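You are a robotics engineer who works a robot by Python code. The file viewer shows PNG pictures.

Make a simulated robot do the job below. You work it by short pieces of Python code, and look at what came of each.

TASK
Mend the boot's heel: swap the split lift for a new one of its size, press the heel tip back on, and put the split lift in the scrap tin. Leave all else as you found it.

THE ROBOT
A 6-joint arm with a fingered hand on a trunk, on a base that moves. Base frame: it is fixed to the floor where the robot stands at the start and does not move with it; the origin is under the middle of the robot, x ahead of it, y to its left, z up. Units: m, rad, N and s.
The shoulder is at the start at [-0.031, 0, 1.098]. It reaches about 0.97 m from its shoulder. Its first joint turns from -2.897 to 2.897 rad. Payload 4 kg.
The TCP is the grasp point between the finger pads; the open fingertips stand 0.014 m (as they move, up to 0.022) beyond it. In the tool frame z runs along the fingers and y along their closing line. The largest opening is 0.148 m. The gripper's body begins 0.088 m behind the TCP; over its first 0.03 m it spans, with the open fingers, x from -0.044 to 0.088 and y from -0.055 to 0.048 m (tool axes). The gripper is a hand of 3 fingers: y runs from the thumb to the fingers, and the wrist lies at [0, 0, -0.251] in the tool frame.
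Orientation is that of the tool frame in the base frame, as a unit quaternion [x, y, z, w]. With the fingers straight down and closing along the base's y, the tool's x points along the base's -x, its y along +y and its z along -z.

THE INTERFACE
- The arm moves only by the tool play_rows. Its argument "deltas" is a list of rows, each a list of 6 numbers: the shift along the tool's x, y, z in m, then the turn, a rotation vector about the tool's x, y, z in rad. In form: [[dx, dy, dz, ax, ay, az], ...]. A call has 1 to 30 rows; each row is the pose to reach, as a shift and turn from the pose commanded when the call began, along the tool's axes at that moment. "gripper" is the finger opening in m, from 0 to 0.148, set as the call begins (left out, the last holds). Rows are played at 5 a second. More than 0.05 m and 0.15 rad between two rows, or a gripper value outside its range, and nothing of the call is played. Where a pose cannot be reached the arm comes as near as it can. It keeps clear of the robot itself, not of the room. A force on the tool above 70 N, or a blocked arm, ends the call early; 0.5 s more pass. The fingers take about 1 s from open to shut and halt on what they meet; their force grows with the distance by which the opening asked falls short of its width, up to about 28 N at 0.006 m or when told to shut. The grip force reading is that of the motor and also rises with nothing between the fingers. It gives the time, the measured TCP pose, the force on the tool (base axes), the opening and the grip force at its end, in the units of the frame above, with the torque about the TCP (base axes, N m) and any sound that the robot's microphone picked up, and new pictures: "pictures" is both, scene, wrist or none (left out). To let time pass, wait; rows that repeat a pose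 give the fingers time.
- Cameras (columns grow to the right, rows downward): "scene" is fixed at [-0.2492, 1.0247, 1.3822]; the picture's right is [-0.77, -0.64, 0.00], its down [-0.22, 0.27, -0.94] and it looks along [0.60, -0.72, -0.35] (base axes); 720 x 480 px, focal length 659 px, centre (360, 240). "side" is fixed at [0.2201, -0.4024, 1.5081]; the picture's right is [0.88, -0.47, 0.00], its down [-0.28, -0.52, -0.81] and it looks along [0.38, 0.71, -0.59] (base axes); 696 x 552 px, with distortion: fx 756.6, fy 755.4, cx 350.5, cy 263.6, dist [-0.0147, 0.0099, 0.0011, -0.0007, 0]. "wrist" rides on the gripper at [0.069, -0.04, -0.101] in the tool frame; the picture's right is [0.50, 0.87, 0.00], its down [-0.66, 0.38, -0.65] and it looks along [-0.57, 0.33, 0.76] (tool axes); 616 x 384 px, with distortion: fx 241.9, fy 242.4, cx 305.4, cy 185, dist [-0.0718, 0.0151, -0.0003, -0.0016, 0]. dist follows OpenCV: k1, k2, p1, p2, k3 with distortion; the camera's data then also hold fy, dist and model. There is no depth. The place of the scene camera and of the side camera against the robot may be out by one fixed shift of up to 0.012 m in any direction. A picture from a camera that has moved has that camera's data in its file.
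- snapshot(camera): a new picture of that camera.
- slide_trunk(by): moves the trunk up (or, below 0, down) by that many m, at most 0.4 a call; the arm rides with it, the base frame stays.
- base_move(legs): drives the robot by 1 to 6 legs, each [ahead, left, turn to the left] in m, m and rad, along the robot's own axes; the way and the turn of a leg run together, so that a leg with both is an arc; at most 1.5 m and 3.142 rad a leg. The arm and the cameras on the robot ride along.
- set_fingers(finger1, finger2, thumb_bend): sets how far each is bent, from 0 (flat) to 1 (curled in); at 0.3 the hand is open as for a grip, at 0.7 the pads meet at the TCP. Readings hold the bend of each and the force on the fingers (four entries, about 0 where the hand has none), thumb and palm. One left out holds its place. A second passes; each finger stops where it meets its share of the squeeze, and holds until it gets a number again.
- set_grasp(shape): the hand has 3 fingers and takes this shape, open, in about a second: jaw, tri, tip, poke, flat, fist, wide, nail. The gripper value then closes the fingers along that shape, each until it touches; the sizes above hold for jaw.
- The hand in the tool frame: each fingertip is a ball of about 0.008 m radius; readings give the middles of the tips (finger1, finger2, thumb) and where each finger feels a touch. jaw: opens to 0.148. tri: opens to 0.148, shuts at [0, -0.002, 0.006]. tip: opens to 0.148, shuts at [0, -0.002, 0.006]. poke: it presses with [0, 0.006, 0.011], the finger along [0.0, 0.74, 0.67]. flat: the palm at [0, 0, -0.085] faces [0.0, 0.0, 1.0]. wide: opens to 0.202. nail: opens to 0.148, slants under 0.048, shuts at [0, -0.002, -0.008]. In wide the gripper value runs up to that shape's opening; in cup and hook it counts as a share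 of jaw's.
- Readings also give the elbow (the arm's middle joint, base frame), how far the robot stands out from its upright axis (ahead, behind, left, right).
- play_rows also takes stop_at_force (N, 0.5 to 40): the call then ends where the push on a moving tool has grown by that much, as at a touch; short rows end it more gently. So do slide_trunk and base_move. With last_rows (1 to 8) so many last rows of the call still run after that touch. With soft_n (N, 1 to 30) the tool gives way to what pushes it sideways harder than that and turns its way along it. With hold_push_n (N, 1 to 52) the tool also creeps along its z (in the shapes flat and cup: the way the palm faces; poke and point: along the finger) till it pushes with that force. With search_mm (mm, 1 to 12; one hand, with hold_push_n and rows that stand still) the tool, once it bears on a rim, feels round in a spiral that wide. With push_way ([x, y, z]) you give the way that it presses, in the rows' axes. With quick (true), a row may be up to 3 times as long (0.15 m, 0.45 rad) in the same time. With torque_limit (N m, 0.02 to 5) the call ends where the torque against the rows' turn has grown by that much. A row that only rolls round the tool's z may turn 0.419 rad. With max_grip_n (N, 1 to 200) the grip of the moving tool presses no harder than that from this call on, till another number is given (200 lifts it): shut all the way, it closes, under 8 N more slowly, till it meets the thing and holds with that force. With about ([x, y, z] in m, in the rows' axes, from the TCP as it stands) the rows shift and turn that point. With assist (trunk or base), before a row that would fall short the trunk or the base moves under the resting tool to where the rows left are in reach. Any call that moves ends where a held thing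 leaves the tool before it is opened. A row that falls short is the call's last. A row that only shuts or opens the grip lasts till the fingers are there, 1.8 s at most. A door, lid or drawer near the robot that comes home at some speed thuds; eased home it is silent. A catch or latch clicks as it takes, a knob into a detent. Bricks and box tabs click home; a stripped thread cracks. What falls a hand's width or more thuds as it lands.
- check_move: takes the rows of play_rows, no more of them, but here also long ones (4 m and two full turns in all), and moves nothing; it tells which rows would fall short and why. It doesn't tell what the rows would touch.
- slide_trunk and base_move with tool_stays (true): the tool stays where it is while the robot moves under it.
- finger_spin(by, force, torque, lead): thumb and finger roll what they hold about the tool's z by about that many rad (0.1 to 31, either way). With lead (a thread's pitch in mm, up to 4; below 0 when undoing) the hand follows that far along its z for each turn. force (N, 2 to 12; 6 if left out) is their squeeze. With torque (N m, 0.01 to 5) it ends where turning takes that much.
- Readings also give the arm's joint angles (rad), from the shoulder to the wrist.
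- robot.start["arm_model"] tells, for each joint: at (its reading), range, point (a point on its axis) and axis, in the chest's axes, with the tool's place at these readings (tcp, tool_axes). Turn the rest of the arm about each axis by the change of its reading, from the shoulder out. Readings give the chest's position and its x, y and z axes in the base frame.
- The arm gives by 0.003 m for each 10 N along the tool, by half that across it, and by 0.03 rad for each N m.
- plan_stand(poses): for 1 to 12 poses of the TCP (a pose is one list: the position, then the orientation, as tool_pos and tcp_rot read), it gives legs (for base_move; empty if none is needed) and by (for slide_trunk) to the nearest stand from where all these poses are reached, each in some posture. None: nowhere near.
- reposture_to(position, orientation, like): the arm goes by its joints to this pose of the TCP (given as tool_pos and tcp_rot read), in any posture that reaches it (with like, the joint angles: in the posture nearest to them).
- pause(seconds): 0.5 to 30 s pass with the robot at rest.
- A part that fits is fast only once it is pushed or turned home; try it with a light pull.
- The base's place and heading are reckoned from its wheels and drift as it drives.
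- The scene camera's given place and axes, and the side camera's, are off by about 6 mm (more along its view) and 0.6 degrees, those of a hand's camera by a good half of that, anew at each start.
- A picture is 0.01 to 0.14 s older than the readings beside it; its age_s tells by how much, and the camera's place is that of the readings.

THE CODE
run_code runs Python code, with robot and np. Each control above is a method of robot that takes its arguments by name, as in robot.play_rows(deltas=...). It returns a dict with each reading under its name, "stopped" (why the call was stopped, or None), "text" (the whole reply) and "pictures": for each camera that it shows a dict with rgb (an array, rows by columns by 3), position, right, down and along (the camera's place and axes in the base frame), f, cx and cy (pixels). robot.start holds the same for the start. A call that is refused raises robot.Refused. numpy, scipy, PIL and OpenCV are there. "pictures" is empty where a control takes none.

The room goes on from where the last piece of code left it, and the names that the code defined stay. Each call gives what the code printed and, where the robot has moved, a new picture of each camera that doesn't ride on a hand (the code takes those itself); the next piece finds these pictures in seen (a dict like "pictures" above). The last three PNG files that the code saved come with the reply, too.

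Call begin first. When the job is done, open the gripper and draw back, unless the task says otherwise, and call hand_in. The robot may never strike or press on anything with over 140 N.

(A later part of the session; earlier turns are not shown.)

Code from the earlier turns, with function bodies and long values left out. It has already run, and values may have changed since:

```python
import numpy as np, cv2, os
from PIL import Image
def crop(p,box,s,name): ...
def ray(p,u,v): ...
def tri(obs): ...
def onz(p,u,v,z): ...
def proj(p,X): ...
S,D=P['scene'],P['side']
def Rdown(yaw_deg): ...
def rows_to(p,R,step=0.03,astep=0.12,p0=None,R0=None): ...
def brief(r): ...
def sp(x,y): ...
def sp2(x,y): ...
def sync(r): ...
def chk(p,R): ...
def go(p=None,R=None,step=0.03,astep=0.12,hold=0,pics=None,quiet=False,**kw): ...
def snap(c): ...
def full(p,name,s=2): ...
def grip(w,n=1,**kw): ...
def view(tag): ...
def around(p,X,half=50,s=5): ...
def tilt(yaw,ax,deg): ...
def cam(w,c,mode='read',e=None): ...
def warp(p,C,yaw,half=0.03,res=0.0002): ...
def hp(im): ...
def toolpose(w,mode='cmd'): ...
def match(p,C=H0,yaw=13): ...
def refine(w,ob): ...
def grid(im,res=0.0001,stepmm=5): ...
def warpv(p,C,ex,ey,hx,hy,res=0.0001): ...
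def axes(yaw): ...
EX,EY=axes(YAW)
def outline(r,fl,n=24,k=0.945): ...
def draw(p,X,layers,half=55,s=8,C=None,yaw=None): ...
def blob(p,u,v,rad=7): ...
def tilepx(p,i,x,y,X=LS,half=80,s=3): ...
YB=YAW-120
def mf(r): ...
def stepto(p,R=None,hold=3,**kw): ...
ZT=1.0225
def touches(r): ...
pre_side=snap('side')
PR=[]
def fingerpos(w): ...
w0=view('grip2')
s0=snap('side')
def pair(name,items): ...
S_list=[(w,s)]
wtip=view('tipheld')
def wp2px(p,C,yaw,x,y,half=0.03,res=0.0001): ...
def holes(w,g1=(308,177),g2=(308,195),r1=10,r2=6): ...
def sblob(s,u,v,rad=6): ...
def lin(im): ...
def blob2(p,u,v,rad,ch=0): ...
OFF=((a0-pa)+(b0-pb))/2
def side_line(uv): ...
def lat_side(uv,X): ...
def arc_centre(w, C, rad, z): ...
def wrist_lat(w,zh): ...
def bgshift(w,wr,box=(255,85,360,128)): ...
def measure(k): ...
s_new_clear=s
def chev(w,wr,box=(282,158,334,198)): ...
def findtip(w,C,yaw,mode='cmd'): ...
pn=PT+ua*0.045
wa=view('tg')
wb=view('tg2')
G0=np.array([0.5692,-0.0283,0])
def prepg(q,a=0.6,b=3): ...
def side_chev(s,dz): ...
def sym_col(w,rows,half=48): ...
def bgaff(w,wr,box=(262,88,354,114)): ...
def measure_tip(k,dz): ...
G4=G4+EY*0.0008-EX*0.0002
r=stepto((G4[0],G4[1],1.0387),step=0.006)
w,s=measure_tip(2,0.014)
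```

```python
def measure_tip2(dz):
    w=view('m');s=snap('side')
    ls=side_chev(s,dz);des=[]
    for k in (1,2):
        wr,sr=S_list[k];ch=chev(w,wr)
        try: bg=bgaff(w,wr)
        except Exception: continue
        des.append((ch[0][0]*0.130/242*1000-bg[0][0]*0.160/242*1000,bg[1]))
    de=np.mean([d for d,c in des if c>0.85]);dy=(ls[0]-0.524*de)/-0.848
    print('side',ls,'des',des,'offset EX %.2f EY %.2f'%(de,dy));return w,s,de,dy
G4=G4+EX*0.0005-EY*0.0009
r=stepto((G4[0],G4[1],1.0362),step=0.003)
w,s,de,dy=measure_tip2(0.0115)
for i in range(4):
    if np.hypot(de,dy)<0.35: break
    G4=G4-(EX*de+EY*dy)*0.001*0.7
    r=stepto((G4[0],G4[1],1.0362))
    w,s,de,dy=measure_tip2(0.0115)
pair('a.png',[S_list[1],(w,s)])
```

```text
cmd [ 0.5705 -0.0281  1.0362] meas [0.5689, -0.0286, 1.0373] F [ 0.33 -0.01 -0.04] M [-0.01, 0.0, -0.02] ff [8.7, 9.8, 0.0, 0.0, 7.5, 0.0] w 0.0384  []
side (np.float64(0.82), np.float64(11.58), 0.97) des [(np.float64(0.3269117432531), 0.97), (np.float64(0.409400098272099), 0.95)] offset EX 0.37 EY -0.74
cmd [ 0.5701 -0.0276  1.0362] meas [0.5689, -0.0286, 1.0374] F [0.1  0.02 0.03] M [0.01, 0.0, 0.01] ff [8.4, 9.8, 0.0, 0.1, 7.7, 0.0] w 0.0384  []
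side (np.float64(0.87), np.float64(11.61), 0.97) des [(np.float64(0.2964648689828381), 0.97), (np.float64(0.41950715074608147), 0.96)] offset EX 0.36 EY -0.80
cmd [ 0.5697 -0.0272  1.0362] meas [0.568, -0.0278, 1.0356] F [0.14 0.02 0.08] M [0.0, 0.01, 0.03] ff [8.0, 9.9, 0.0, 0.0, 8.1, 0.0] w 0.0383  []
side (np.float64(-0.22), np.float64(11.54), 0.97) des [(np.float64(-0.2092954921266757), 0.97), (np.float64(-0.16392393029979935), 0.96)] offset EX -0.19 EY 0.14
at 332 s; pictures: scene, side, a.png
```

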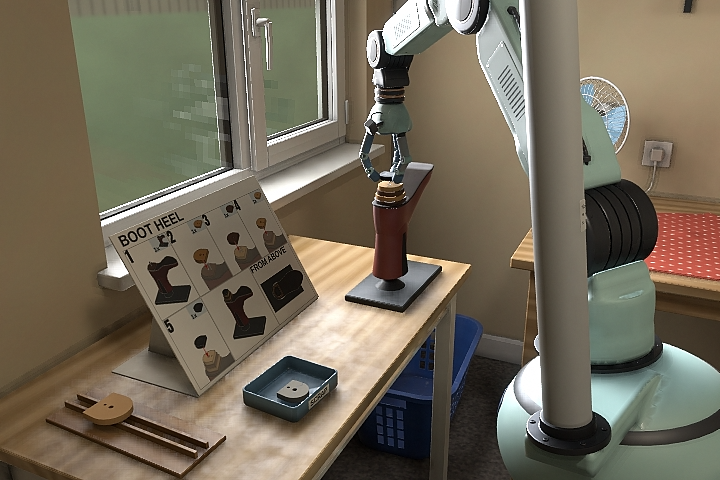

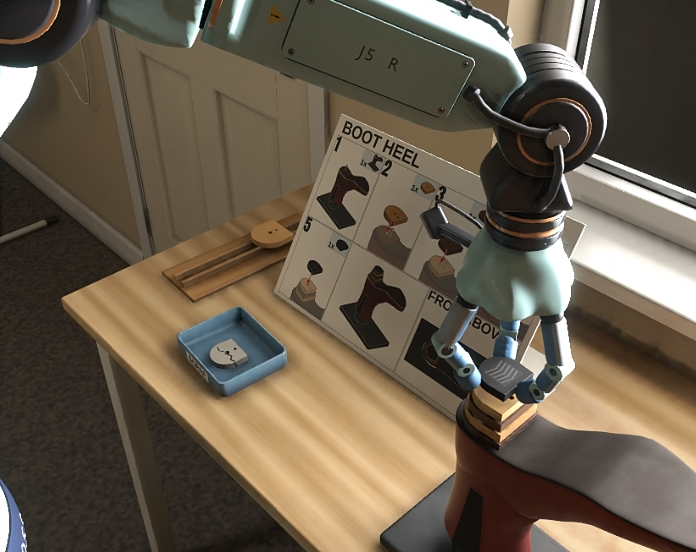

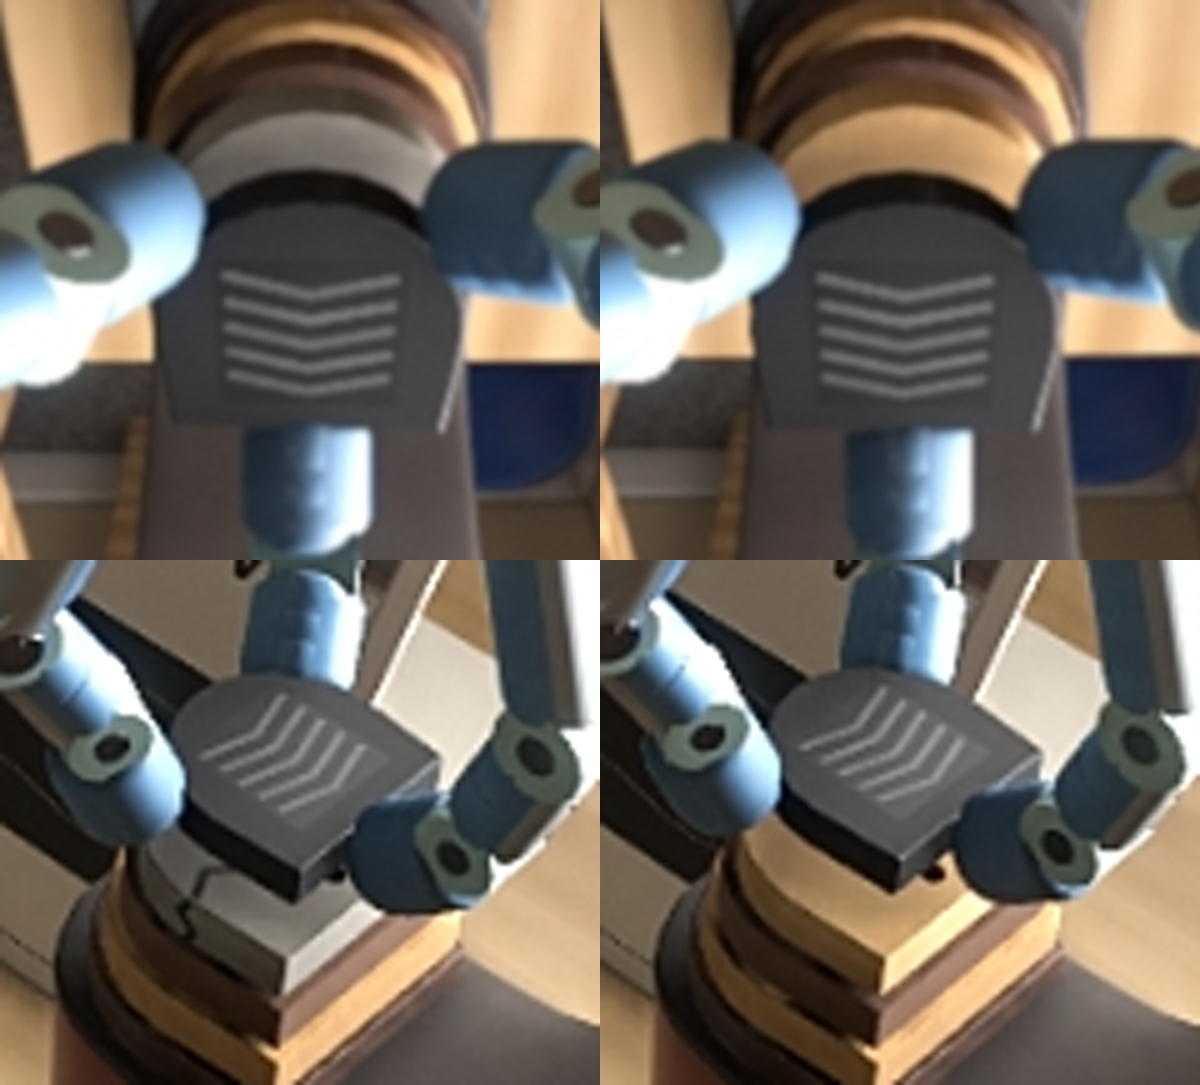

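```python
z=1.0352
while z>1.024:
    r=stepto((G4[0],G4[1],z),hold=2)
    try: print('   ',side_chev(snap('side'),z-1.0247))
    except Exception as e: print('   nomatch')
    if mf(r)[2]>2.0: break
    z-=0.001
touches(r)
w=view('tipdown');s=snap('side');pair('a.png',[(w0,s0),(w,s)])
```

```text
cmd [ 0.5697 -0.0272  1.0352] meas [0.5676, -0.0283, 1.035] F [ 0.11 -0.38  0.13] M [0.05, -0.03, 0.01] ff [8.1, 10.1, 0.1, 0.0, 8.2, 0.0] w 0.0383  []
    (np.float64(-0.18), np.float64(10.32), 0.97)
cmd [ 0.5697 -0.0272  1.0342] meas [0.5681, -0.0263, 1.0357] F [ 0.02 -0.4  -0.33] M [0.0, -0.04, 0.02] ff [8.3, 9.8, 0.1, 0.1, 7.8, 0.0] w 0.0383  []
    (np.float64(-1.11), np.float64(9.65), 0.98)
cmd [ 0.5697 -0.0272  1.0332] meas [0.5697, -0.0262, 1.0343] F [ 0.44 -0.13  0.23] M [0.0, 0.04, -0.05] ff [8.3, 9.9, 0.1, 0.0, 7.9, 0.0] w 0.0383  []
    (np.float64(-1.14), np.float64(8.47), 0.97)
cmd [ 0.5697 -0.0272  1.0322] meas [0.5686, -0.0268, 1.0328] F [ 1.41 -0.66  0.69] M [0.0, -0.04, 0.0] ff [9.5, 10.8, 0.0, 0.0, 7.3, 0.0] w 0.038  []
    (np.float64(-0.22), np.float64(8.35), 0.98)
cmd [ 0.5697 -0.0272  1.0312] meas [0.5686, -0.027, 1.0323] F [ 1.12 -0.65  1.4 ] M [-0.01, -0.01, 0.0] ff [9.1, 10.9, 0.1, 0.1, 7.3, 0.0] w 0.0387  []
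    (np.float64(-0.16), np.float64(7.94), 0.98)
cmd [ 0.5697 -0.0272  1.0302] meas [0.5687, -0.0269, 1.0318] F [0.54 0.17 1.56] M [-0.06, -0.03, 0.03] ff [9.9, 11.9, 0.0, 0.0, 8.4, 0.0] w 0.0386  []
    (np.float64(-0.01), np.float64(7.55), 0.98)
cmd [ 0.5697 -0.0272  1.0292] meas [0.5671, -0.0263, 1.0311] F [ 1.33 -1.14  2.95] M [-0.02, 0.0, 0.0] ff [12.3, 14.8, 0.1, 0.0, 10.9, 0.1] w 0.0382  []
    (np.float64(-0.14), np.float64(6.92), 0.98)
tips [[0.0208, 0.013, 0.0059], [-0.0237, 0.0142, 0.0048], [0.0004, -0.0243, 0.0054]] r [24.5 27.6 24.3] w 0.0382 g 13.7 ff [12.3, 14.8, 0.1, 0.0, 10.9, 0.1] F [ 1.33 -1.14  2.95] M [-0.02, 0.0, 0.0]
  touch [[0.017, 0.0109, 0.0062], [-0.0188, 0.0117, 0.0043], [0.0001, -0.0194, 0.0053]] ['r20.2 zt6.2 zw1.0230', 'r22.1 zt4.3 zw1.0249', 'r19.4 zt5.3 zw1.0239']
at 338 s; pictures: scene, side, a.png
```

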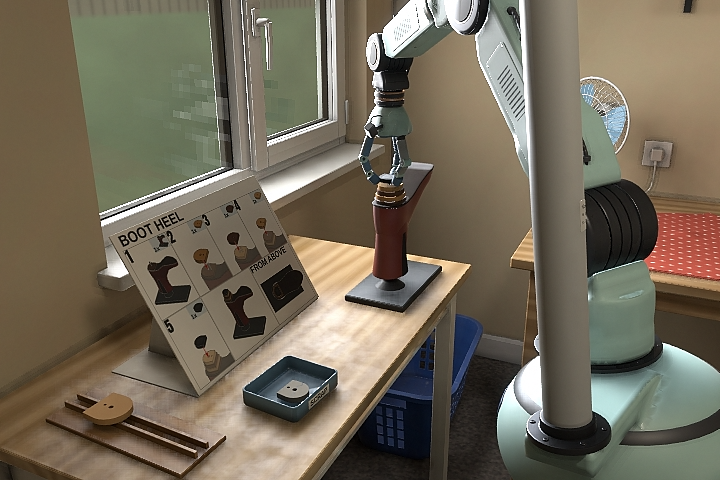

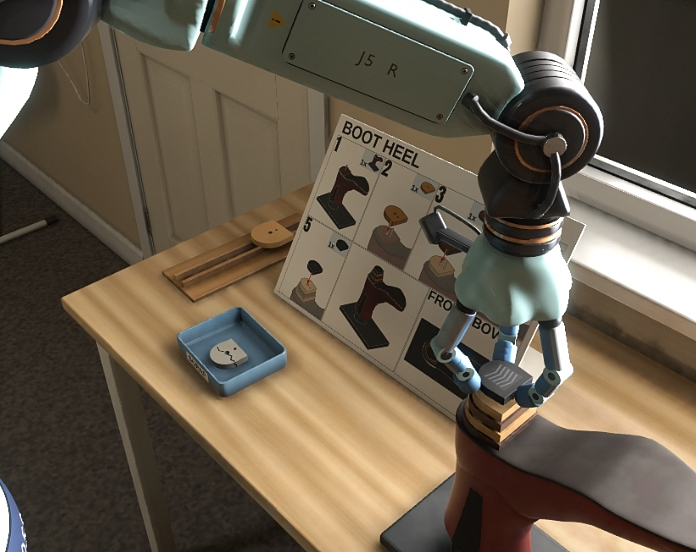

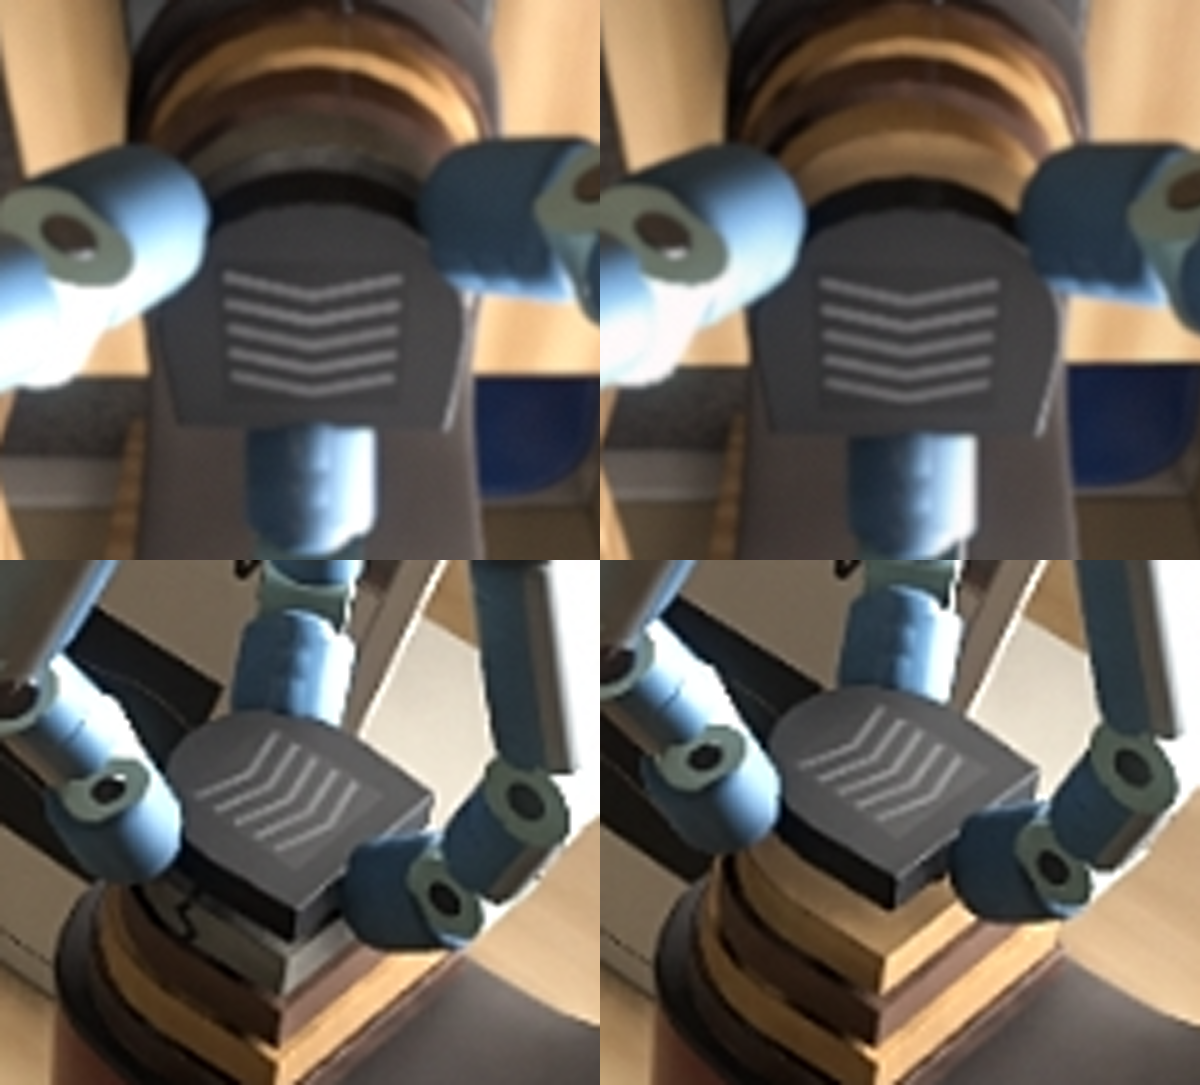

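```python
G4=G4+np.array([0.0005,-0.0004,0])
r=stepto((G4[0],G4[1],1.0292),hold=3,max_grip_n=24)
z=1.0282
while z>1.0205:
    r=stepto((G4[0],G4[1],z),hold=2)
    try: q=side_chev(snap('side'),max(0,z-1.0247+mf(r)[2]*0.0005));print('   ',q)
    except Exception as e: print('   nomatch')
    if mf(r)[2]>9.0: break
    z-=0.001
touches(r)
w=view('tipdown');s=snap('side');pair('a.png',[(w0,s0),(w,s)])
```

```text
cmd [ 0.5702 -0.0276  1.0292] meas [0.5671, -0.0264, 1.0307] F [ 0.13 -0.1   2.67] M [-0.02, -0.02, 0.0] ff [21.2, 22.8, 0.0, 0.0, 20.7, 0.0] w 0.0392  []
cmd [ 0.5702 -0.0276  1.0282] meas [0.5672, -0.0264, 1.0306] F [-0.58  1.56  2.89] M [0.03, 0.0, -0.06] ff [21.3, 22.7, 0.0, 0.1, 20.8, 0.1] w 0.0392  []
    (np.float64(0.3), np.float64(6.81), 0.98)
cmd [ 0.5702 -0.0276  1.0272] meas [0.5685, -0.0271, 1.0295] F [-1.11  1.29  4.39] M [0.02, 0.01, 0.01] ff [21.8, 23.1, 0.2, 0.0, 21.2, 0.0] w 0.0387  []
    (np.float64(0.22), np.float64(6.42), 0.98)
cmd [ 0.5702 -0.0276  1.0262] meas [0.569, -0.0275, 1.0282] F [0.26 2.77 6.6 ] M [0.04, 0.01, 0.0] ff [22.4, 23.0, 0.1, 0.0, 21.4, 0.1] w 0.0389  []
    (np.float64(0.08), np.float64(5.98), 0.99)
cmd [ 0.5702 -0.0276  1.0252] meas [0.569, -0.0275, 1.028] F [0.69 2.18 6.7 ] M [0.06, 0.02, 0.0] ff [22.6, 23.0, 0.0, 0.0, 21.4, 0.0] w 0.0389  []
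    (np.float64(0.07), np.float64(5.85), 0.99)
cmd [ 0.5702 -0.0276  1.0242] meas [0.568, -0.0283, 1.028] F [0.78 3.03 7.88] M [0.03, 0.03, 0.03] ff [22.8, 24.0, 0.0, 0.0, 21.1, 0.0] w 0.0389  []
    (np.float64(0.03), np.float64(5.12), 0.98)
cmd [ 0.5702 -0.0276  1.0232] meas [0.5688, -0.0279, 1.0263] F [0.94 2.74 9.71] M [0.04, -0.02, 0.01] ff [22.9, 24.3, 0.0, 0.0, 21.2, 0.1] w 0.0388  []
    (np.float64(0.04), np.float64(4.48), 0.98)
tips [[0.0205, 0.0133, 0.0048], [-0.0228, 0.0146, 0.0053], [-0.001, -0.0252, 0.0032]] r [24.4 27.1 25.2] w 0.0388 g 23.9 ff [22.9, 24.3, 0.0, 0.0, 21.2, 0.1] F [0.94 2.74 9.71] M [0.04, -0.02, 0.01]
  touch [[0.0168, 0.0109, 0.0042], [-0.0187, 0.0123, 0.0056], [-0.0011, -0.0199, 0.004]] ['r20.0 zt4.2 zw1.0190', 'r22.4 zt5.6 zw1.0176', 'r19.9 zt4.0 zw1.0192']
at 343 s; pictures: scene, side, a.png
```

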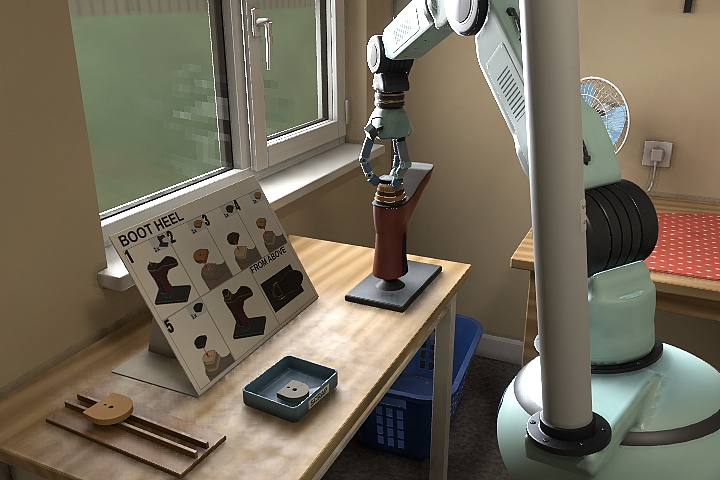

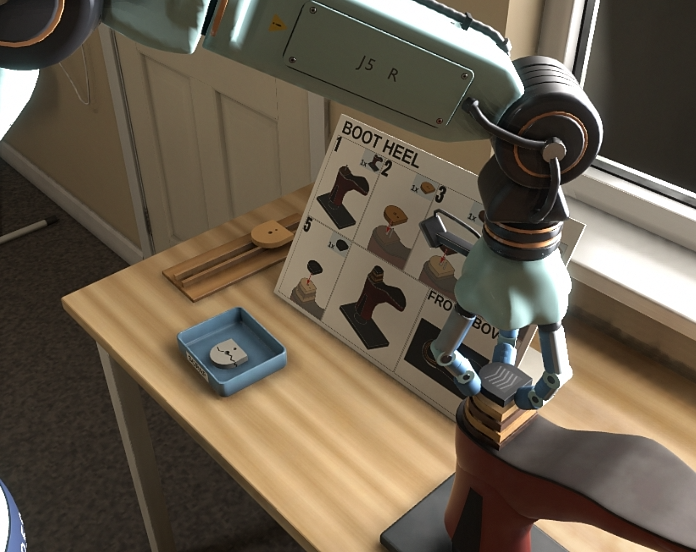

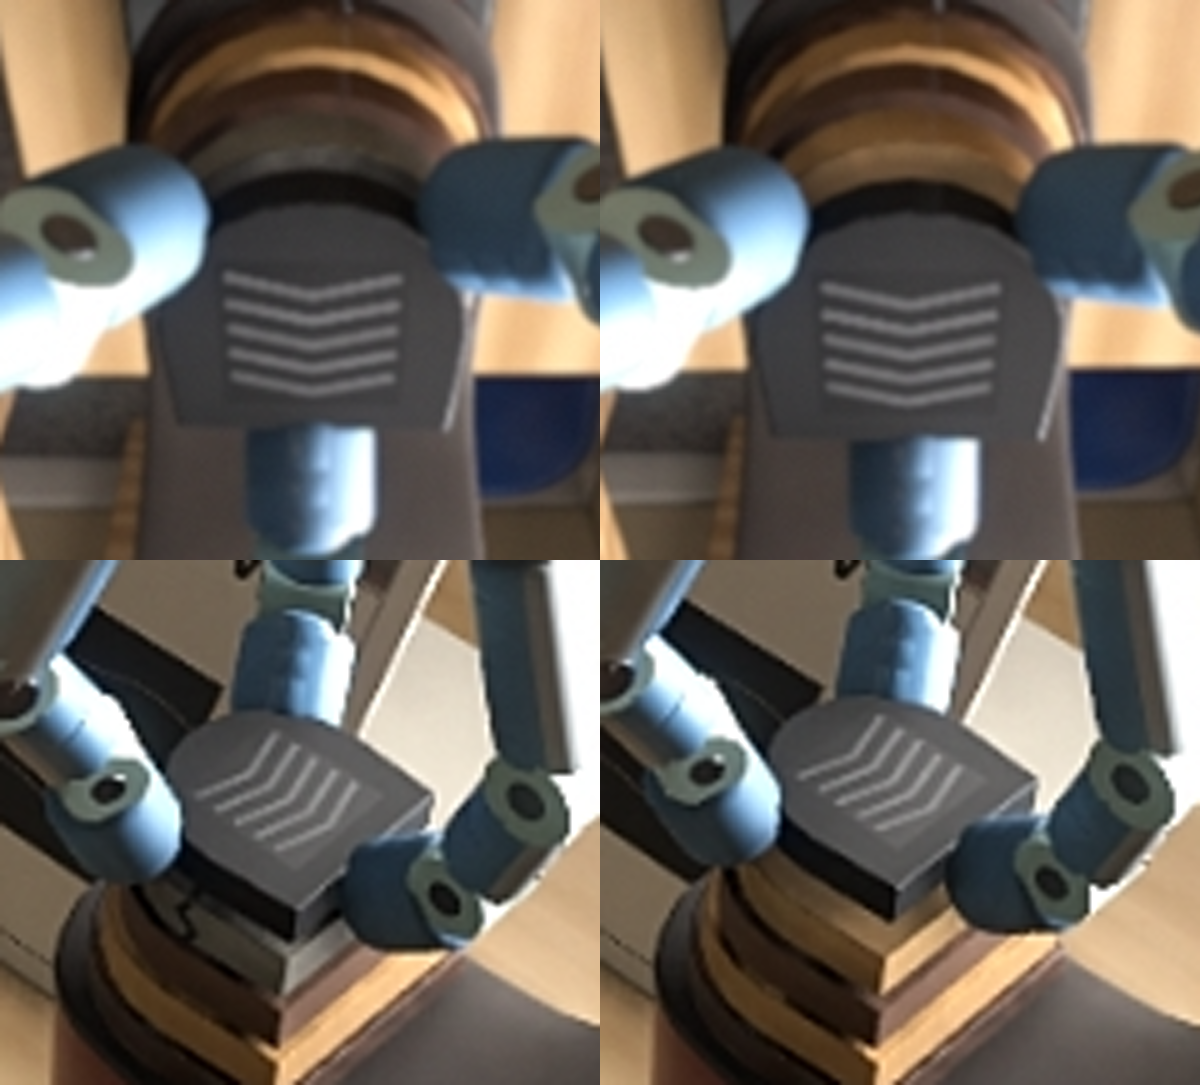

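```python
G4=G4+np.array([0.0001,0.0004,0])
z=1.0220
while z>1.011:
    r=stepto((G4[0],G4[1],z),hold=1,max_grip_n=28)
    q=None
    for guess in (0.002,0.0,0.004):
        try:
            q=side_chev(snap('side'),guess)
            if q[2]>0.95: break
        except Exception as e: pass
    print('   ',q)
    if mf(r)[2]>25.0 or 'heard' in r['text'] or (q and q[1]<0.3): break
    z-=0.0012
touches(r)
w=view('tipdown');s=snap('side');pair('a.png',[(w0,s0),(w,s)])
```

```text
cmd [ 0.5703 -0.0272  1.022 ] meas [0.5689, -0.0278, 1.0259] F [-0.8  2.2 10.2] M [0.02, 0.04, -0.02] ff [25.7, 28.0, 0.1, 0.0, 25.6, 0.0] w 0.0388  []
    (np.float64(0.03), np.float64(4.37), 0.97)
cmd [ 0.5703 -0.0272  1.0208] meas [0.5687, -0.0282, 1.0273] F [-0.9  1.7 12.4] M [-0.02, -0.01, -0.01] ff [25.8, 28.4, 0.0, 0.0, 26.2, 0.0] w 0.0394  []
    (np.float64(0.03), np.float64(3.96), 0.97)
cmd [ 0.5703 -0.0272  1.0196] meas [0.5689, -0.0277, 1.0254] F [-1.9  1.2 14.7] M [-0.01, 0.01, -0.01] ff [26.0, 28.9, 0.1, 0.0, 26.4, 0.0] w 0.0395  []
    (np.float64(0.06), np.float64(3.64), 0.98)
cmd [ 0.5703 -0.0272  1.0184] meas [0.5687, -0.0259, 1.0233] F [-1.3  1.  13.5] M [0.0, -0.05, -0.02] ff [28.2, 28.9, 0.0, 0.0, 26.1, 0.1] w 0.0395  []
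    (np.float64(0.06), np.float64(2.14), 0.98)
cmd [ 0.5703 -0.0272  1.0172] meas [0.5687, -0.0258, 1.023] F [-1.   0.7 15.6] M [0.03, -0.07, -0.01] ff [29.5, 29.7, 0.1, 0.0, 26.3, 0.1] w 0.0393  []
    (np.float64(-0.0), np.float64(1.68), 0.98)
cmd [ 0.5703 -0.0272  1.016 ] meas [0.568, -0.0276, 1.0251] F [-3.9  0.7 17.5] M [-0.03, -0.06, 0.01] ff [29.6, 30.7, 0.0, 0.1, 28.2, 0.1] w 0.0398  []
    (np.float64(-0.03), np.float64(1.48), 0.98)
cmd [ 0.5703 -0.0272  1.0148] meas [0.5678, -0.0273, 1.025] F [-0.1  0.6 20.4] M [-0.03, -0.14, 0.0] ff [31.6, 33.3, 0.0, 0.1, 26.4, 0.0] w 0.0398  []
    (np.float64(-0.06), np.float64(1.57), 0.97)
cmd [ 0.5703 -0.0272  1.0136] meas [0.5679, -0.0273, 1.0249] F [-0.4  1.7 21.8] M [-0.05, -0.18, -0.01] ff [32.4, 33.4, 0.0, 0.0, 27.2, 0.1] w 0.04  []
    (np.float64(-0.09), np.float64(1.64), 0.97)
cmd [ 0.5703 -0.0272  1.0124] meas [0.568, -0.0273, 1.0248] F [-1.9  0.8 23.5] M [-0.08, -0.14, -0.05] ff [33.2, 34.1, 0.0, 0.0, 27.6, 0.0] w 0.04  []
    (np.float64(-0.08), np.float64(1.67), 0.97)
cmd [ 0.5703 -0.0272  1.0112] meas [0.568, -0.0273, 1.0248] F [-1.4  1.9 27.2] M [-0.07, -0.17, -0.05] ff [34.1, 34.6, 0.0, 0.0, 28.3, 0.1] w 0.04  []
    (np.float64(-0.12), np.float64(1.65), 0.97)
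tips [[0.0201, 0.0122, 0.0038], [-0.0216, 0.0134, 0.0038], [0.0001, -0.0238, 0.0035]] r [23.5 25.4 23.8] w 0.04 g 28.1 ff [34.1, 34.6, 0.0, 0.0, 28.3, 0.1] F [-1.4  1.9 27.2] M [-0.07, -0.17, -0.05]
  touch [[0.0173, 0.0107, 0.0088], [-0.0203, 0.0111, 0.0086], [-0.0006, -0.0194, 0.0034]] ['r20.3 zt8.8 zw1.0024', 'r23.1 zt8.6 zw1.0026', 'r19.4 zt3.4 zw1.0078']
at 349 s; pictures: scene, side, a.png
```

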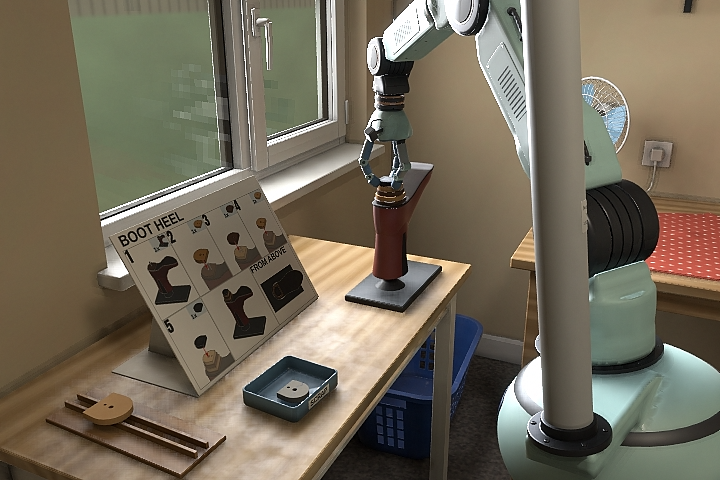

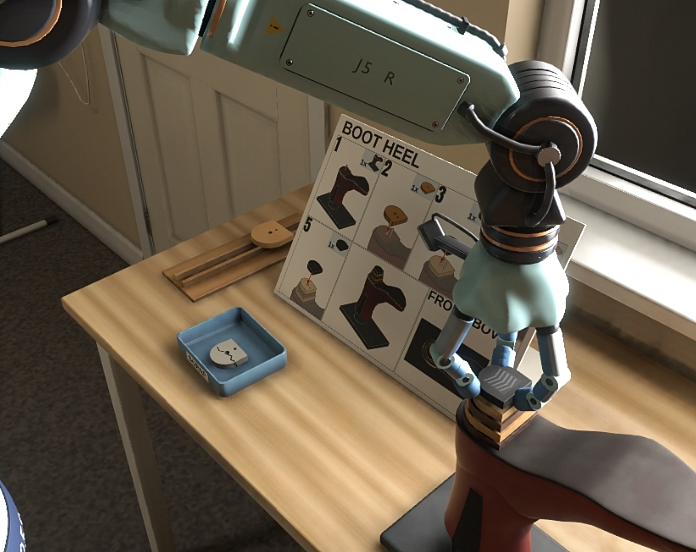

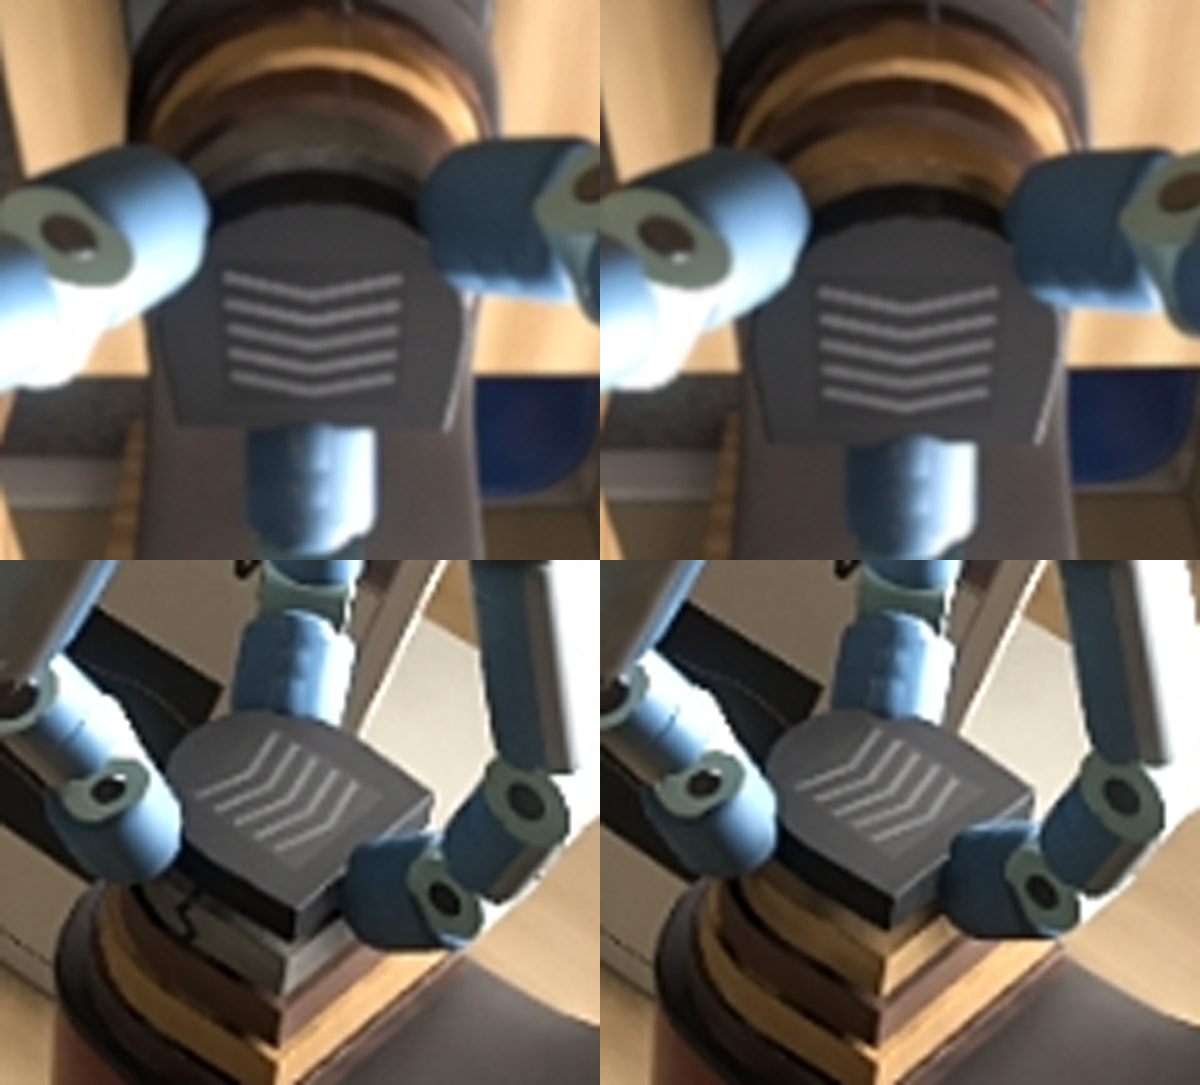

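```python
def tipq(guesses=(0.002,0.0,0.004,0.006,0.008)):
    s=snap('side');best=None
    for guess in guesses:
        try:
            q=side_chev(s,guess)
            if best is None or q[2]>best[2]: best=q
            if q[2]>0.96: break
        except Exception as e: pass
    return best,s
for z in [1.015,1.018,1.020,1.022,1.0235,1.025,1.0265,1.028]:
    r=stepto((G4[0],G4[1],z),hold=2,step=0.002)
    q,s=tipq();print('   ',q)
    if mf(r)[2]<1.5: break
touches(r)
w=view('tipunload');pair('a.png',[(w0,s0),(w,s)])
```

```text
cmd [ 0.5703 -0.0272  1.015 ] meas [0.5679, -0.0274, 1.0249] F [ 0.53  3.14 17.7 ] M [-0.01, -0.11, -0.01] ff [32.6, 32.4, 0.0, 0.0, 26.9, 0.0] w 0.0396  []
    (np.float64(-0.07), np.float64(1.63), 0.97)
cmd [ 0.5703 -0.0272  1.018 ] meas [0.568, -0.0274, 1.0251] F [-0.88  1.56 11.77] M [-0.03, -0.04, -0.06] ff [29.5, 31.0, 0.0, 0.0, 26.9, 0.0] w 0.0396  []
    (np.float64(0.02), np.float64(1.7), 0.97)
cmd [ 0.5703 -0.0272  1.02  ] meas [0.5681, -0.0274, 1.0252] F [-1.53  0.94  6.86] M [-0.02, -0.02, -0.07] ff [28.3, 29.8, 0.1, 0.0, 26.5, 0.0] w 0.0396  []
    (np.float64(0.07), np.float64(1.72), 0.97)
cmd [ 0.5703 -0.0272  1.022 ] meas [0.568, -0.0274, 1.0253] F [-1.43  1.47  3.24] M [0.02, 0.02, -0.03] ff [27.0, 27.9, 0.0, 0.1, 25.9, 0.0] w 0.0395  []
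    (np.float64(0.12), np.float64(1.75), 0.97)
cmd [ 0.5703 -0.0272  1.0235] meas [0.5681, -0.0275, 1.0255] F [-1.6   1.9   0.48] M [0.03, 0.03, -0.02] ff [24.4, 23.8, 0.1, 0.0, 25.5, 0.1] w 0.0394  []
    (np.float64(0.14), np.float64(1.76), 0.97)
tips [[0.0194, 0.0108, 0.0037], [-0.0216, 0.0134, 0.0038], [0.0001, -0.0238, 0.0035]] r [22.2 25.4 23.8] w 0.0394 g 27.9 ff [24.4, 23.8, 0.1, 0.0, 25.5, 0.1] F [-1.6   1.9   0.48] M [0.03, 0.03, -0.02]
  touch [[0.0172, 0.0107, 0.0068], [-0.0204, 0.0122, 0.0054], [-0.0006, -0.0198, 0.0046]] ['r20.3 zt6.8 zw1.0167', 'r23.8 zt5.4 zw1.0181', 'r19.8 zt4.6 zw1.0189']
at 353 s; pictures: scene, side, a.png
```

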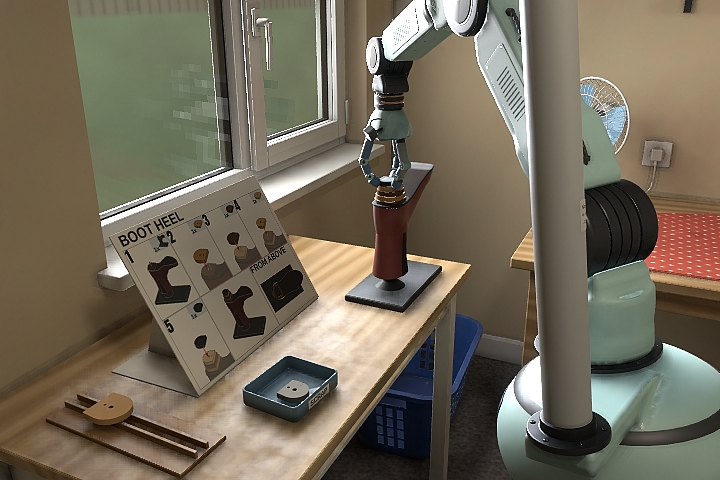

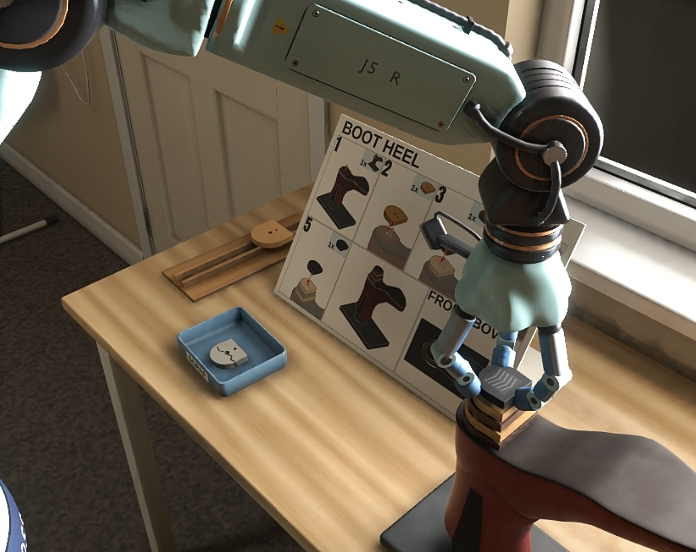

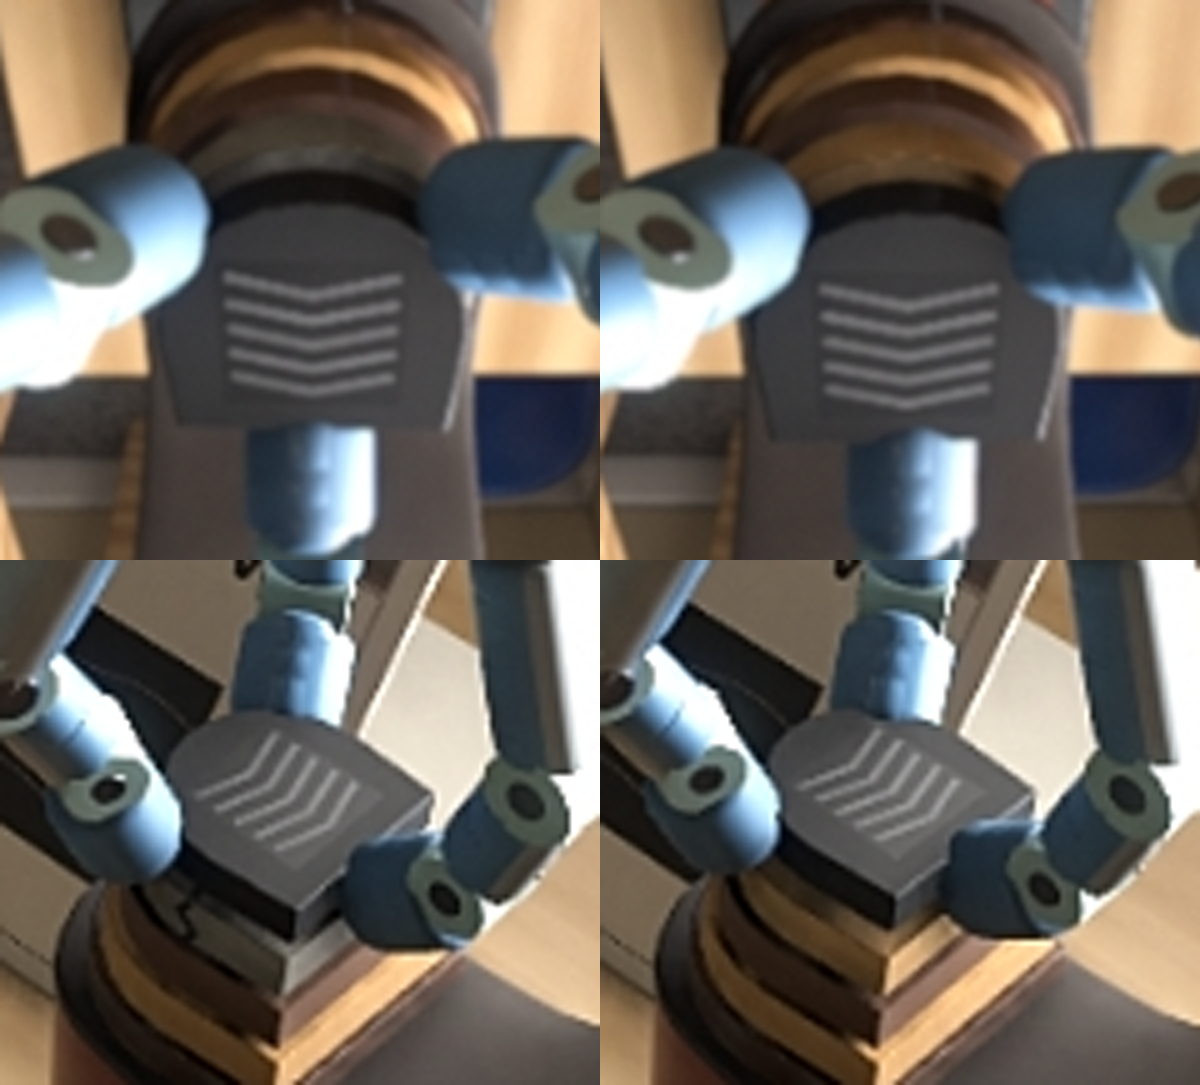

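```python
for g_ in (16,9,5,2.5):
    r=grip(0.0,3,max_grip_n=g_);touches(r);print('   ',tipq()[0])
r=grip(0.056,4);touches(r);print([l for l in r['text'].split('\n') if 'heard' in l])
q,s=tipq();print(q)
w=view('tiprel2');pair('a.png',[(PR[0][1],pre_side),(w,s)])
```

```text
tips [[0.02, 0.011, 0.0046], [-0.0212, 0.0131, 0.0052], [0.0002, -0.025, 0.0045]] r [22.8 24.9 25. ] w 0.0388 g 16.4 ff [15.2, 15.3, 0.0, 0.0, 14.9, 0.1] F [-1.42  1.71  0.68] M [0.04, 0.02, -0.03]
  touch [[0.0167, 0.0097, 0.0057], [-0.0187, 0.0109, 0.0051], [-0.0013, -0.0202, 0.0046]] ['r19.3 zt5.7 zw1.0178', 'r21.6 zt5.1 zw1.0184', 'r20.2 zt4.6 zw1.0189']
    (np.float64(-0.01), np.float64(1.58), 0.97)
tips [[0.02, 0.011, 0.0046], [-0.0229, 0.013, 0.0048], [0.0001, -0.0266, 0.0049]] r [22.8 26.3 26.6] w 0.0387 g 8.9 ff [8.0, 8.4, 0.1, 0.1, 7.9, 0.1] F [-0.78  1.48  1.29] M [0.0, 0.04, 0.0]
  touch [[0.0171, 0.0098, 0.0049], [-0.0197, 0.0111, 0.0061], [-0.001, -0.0213, 0.005]] ['r19.7 zt4.9 zw1.0186', 'r22.6 zt6.1 zw1.0174', 'r21.3 zt5.0 zw1.0185']
    (np.float64(-0.25), np.float64(1.33), 0.97)
tips [[0.021, 0.0111, 0.0046], [-0.0229, 0.013, 0.0048], [0.0001, -0.0279, 0.0047]] r [23.8 26.3 27.9] w 0.0385 g 5.3 ff [5.0, 5.5, 0.1, 0.0, 5.1, 0.0] F [-0.32  1.34  2.04] M [-0.02, 0.01, 0.01]
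  touch [[0.0161, 0.0102, 0.0062], [-0.0199, 0.0109, 0.0062], [-0.0009, -0.0215, 0.005]] ['r19.1 zt6.2 zw1.0173', 'r22.7 zt6.2 zw1.0173', 'r21.5 zt5.0 zw1.0185']
    (np.float64(-0.21), np.float64(1.31), 0.98)
tips [[0.021, 0.0111, 0.0046], [-0.0229, 0.013, 0.0048], [0.0001, -0.0279, 0.0047]] r [23.8 26.3 27.9] w 0.0401 g 3.3 ff [2.4, 2.5, 0.0, 0.0, 2.1, 0.1] F [-0.05  1.03  2.4 ] M [0.0, -0.01, 0.01]
  touch [[0.0169, 0.0102, 0.0056], [-0.0202, 0.0093, 0.006], [-0.0005, -0.022, 0.0047]] ['r19.7 zt5.6 zw1.0179', 'r22.2 zt6.0 zw1.0175', 'r22.0 zt4.7 zw1.0188']
    (np.float64(-0.16), np.float64(1.32), 0.98)
tips [[0.0313, 0.0168, 0.0056], [-0.0309, 0.0186, 0.006], [-0.001, -0.0358, 0.0052]] r [35.5 36.1 35.8] w 0.0575 g 0.0 ff [0.0, 0.1, 0.1, 0.0, 0.0, 0.0] F [0.11 0.16 0.93] M [0.02, 0.0, 0.01]
[]
(np.float64(-0.1), np.float64(1.38), 0.97)
at 358 s; pictures: scene, side, a.png
```

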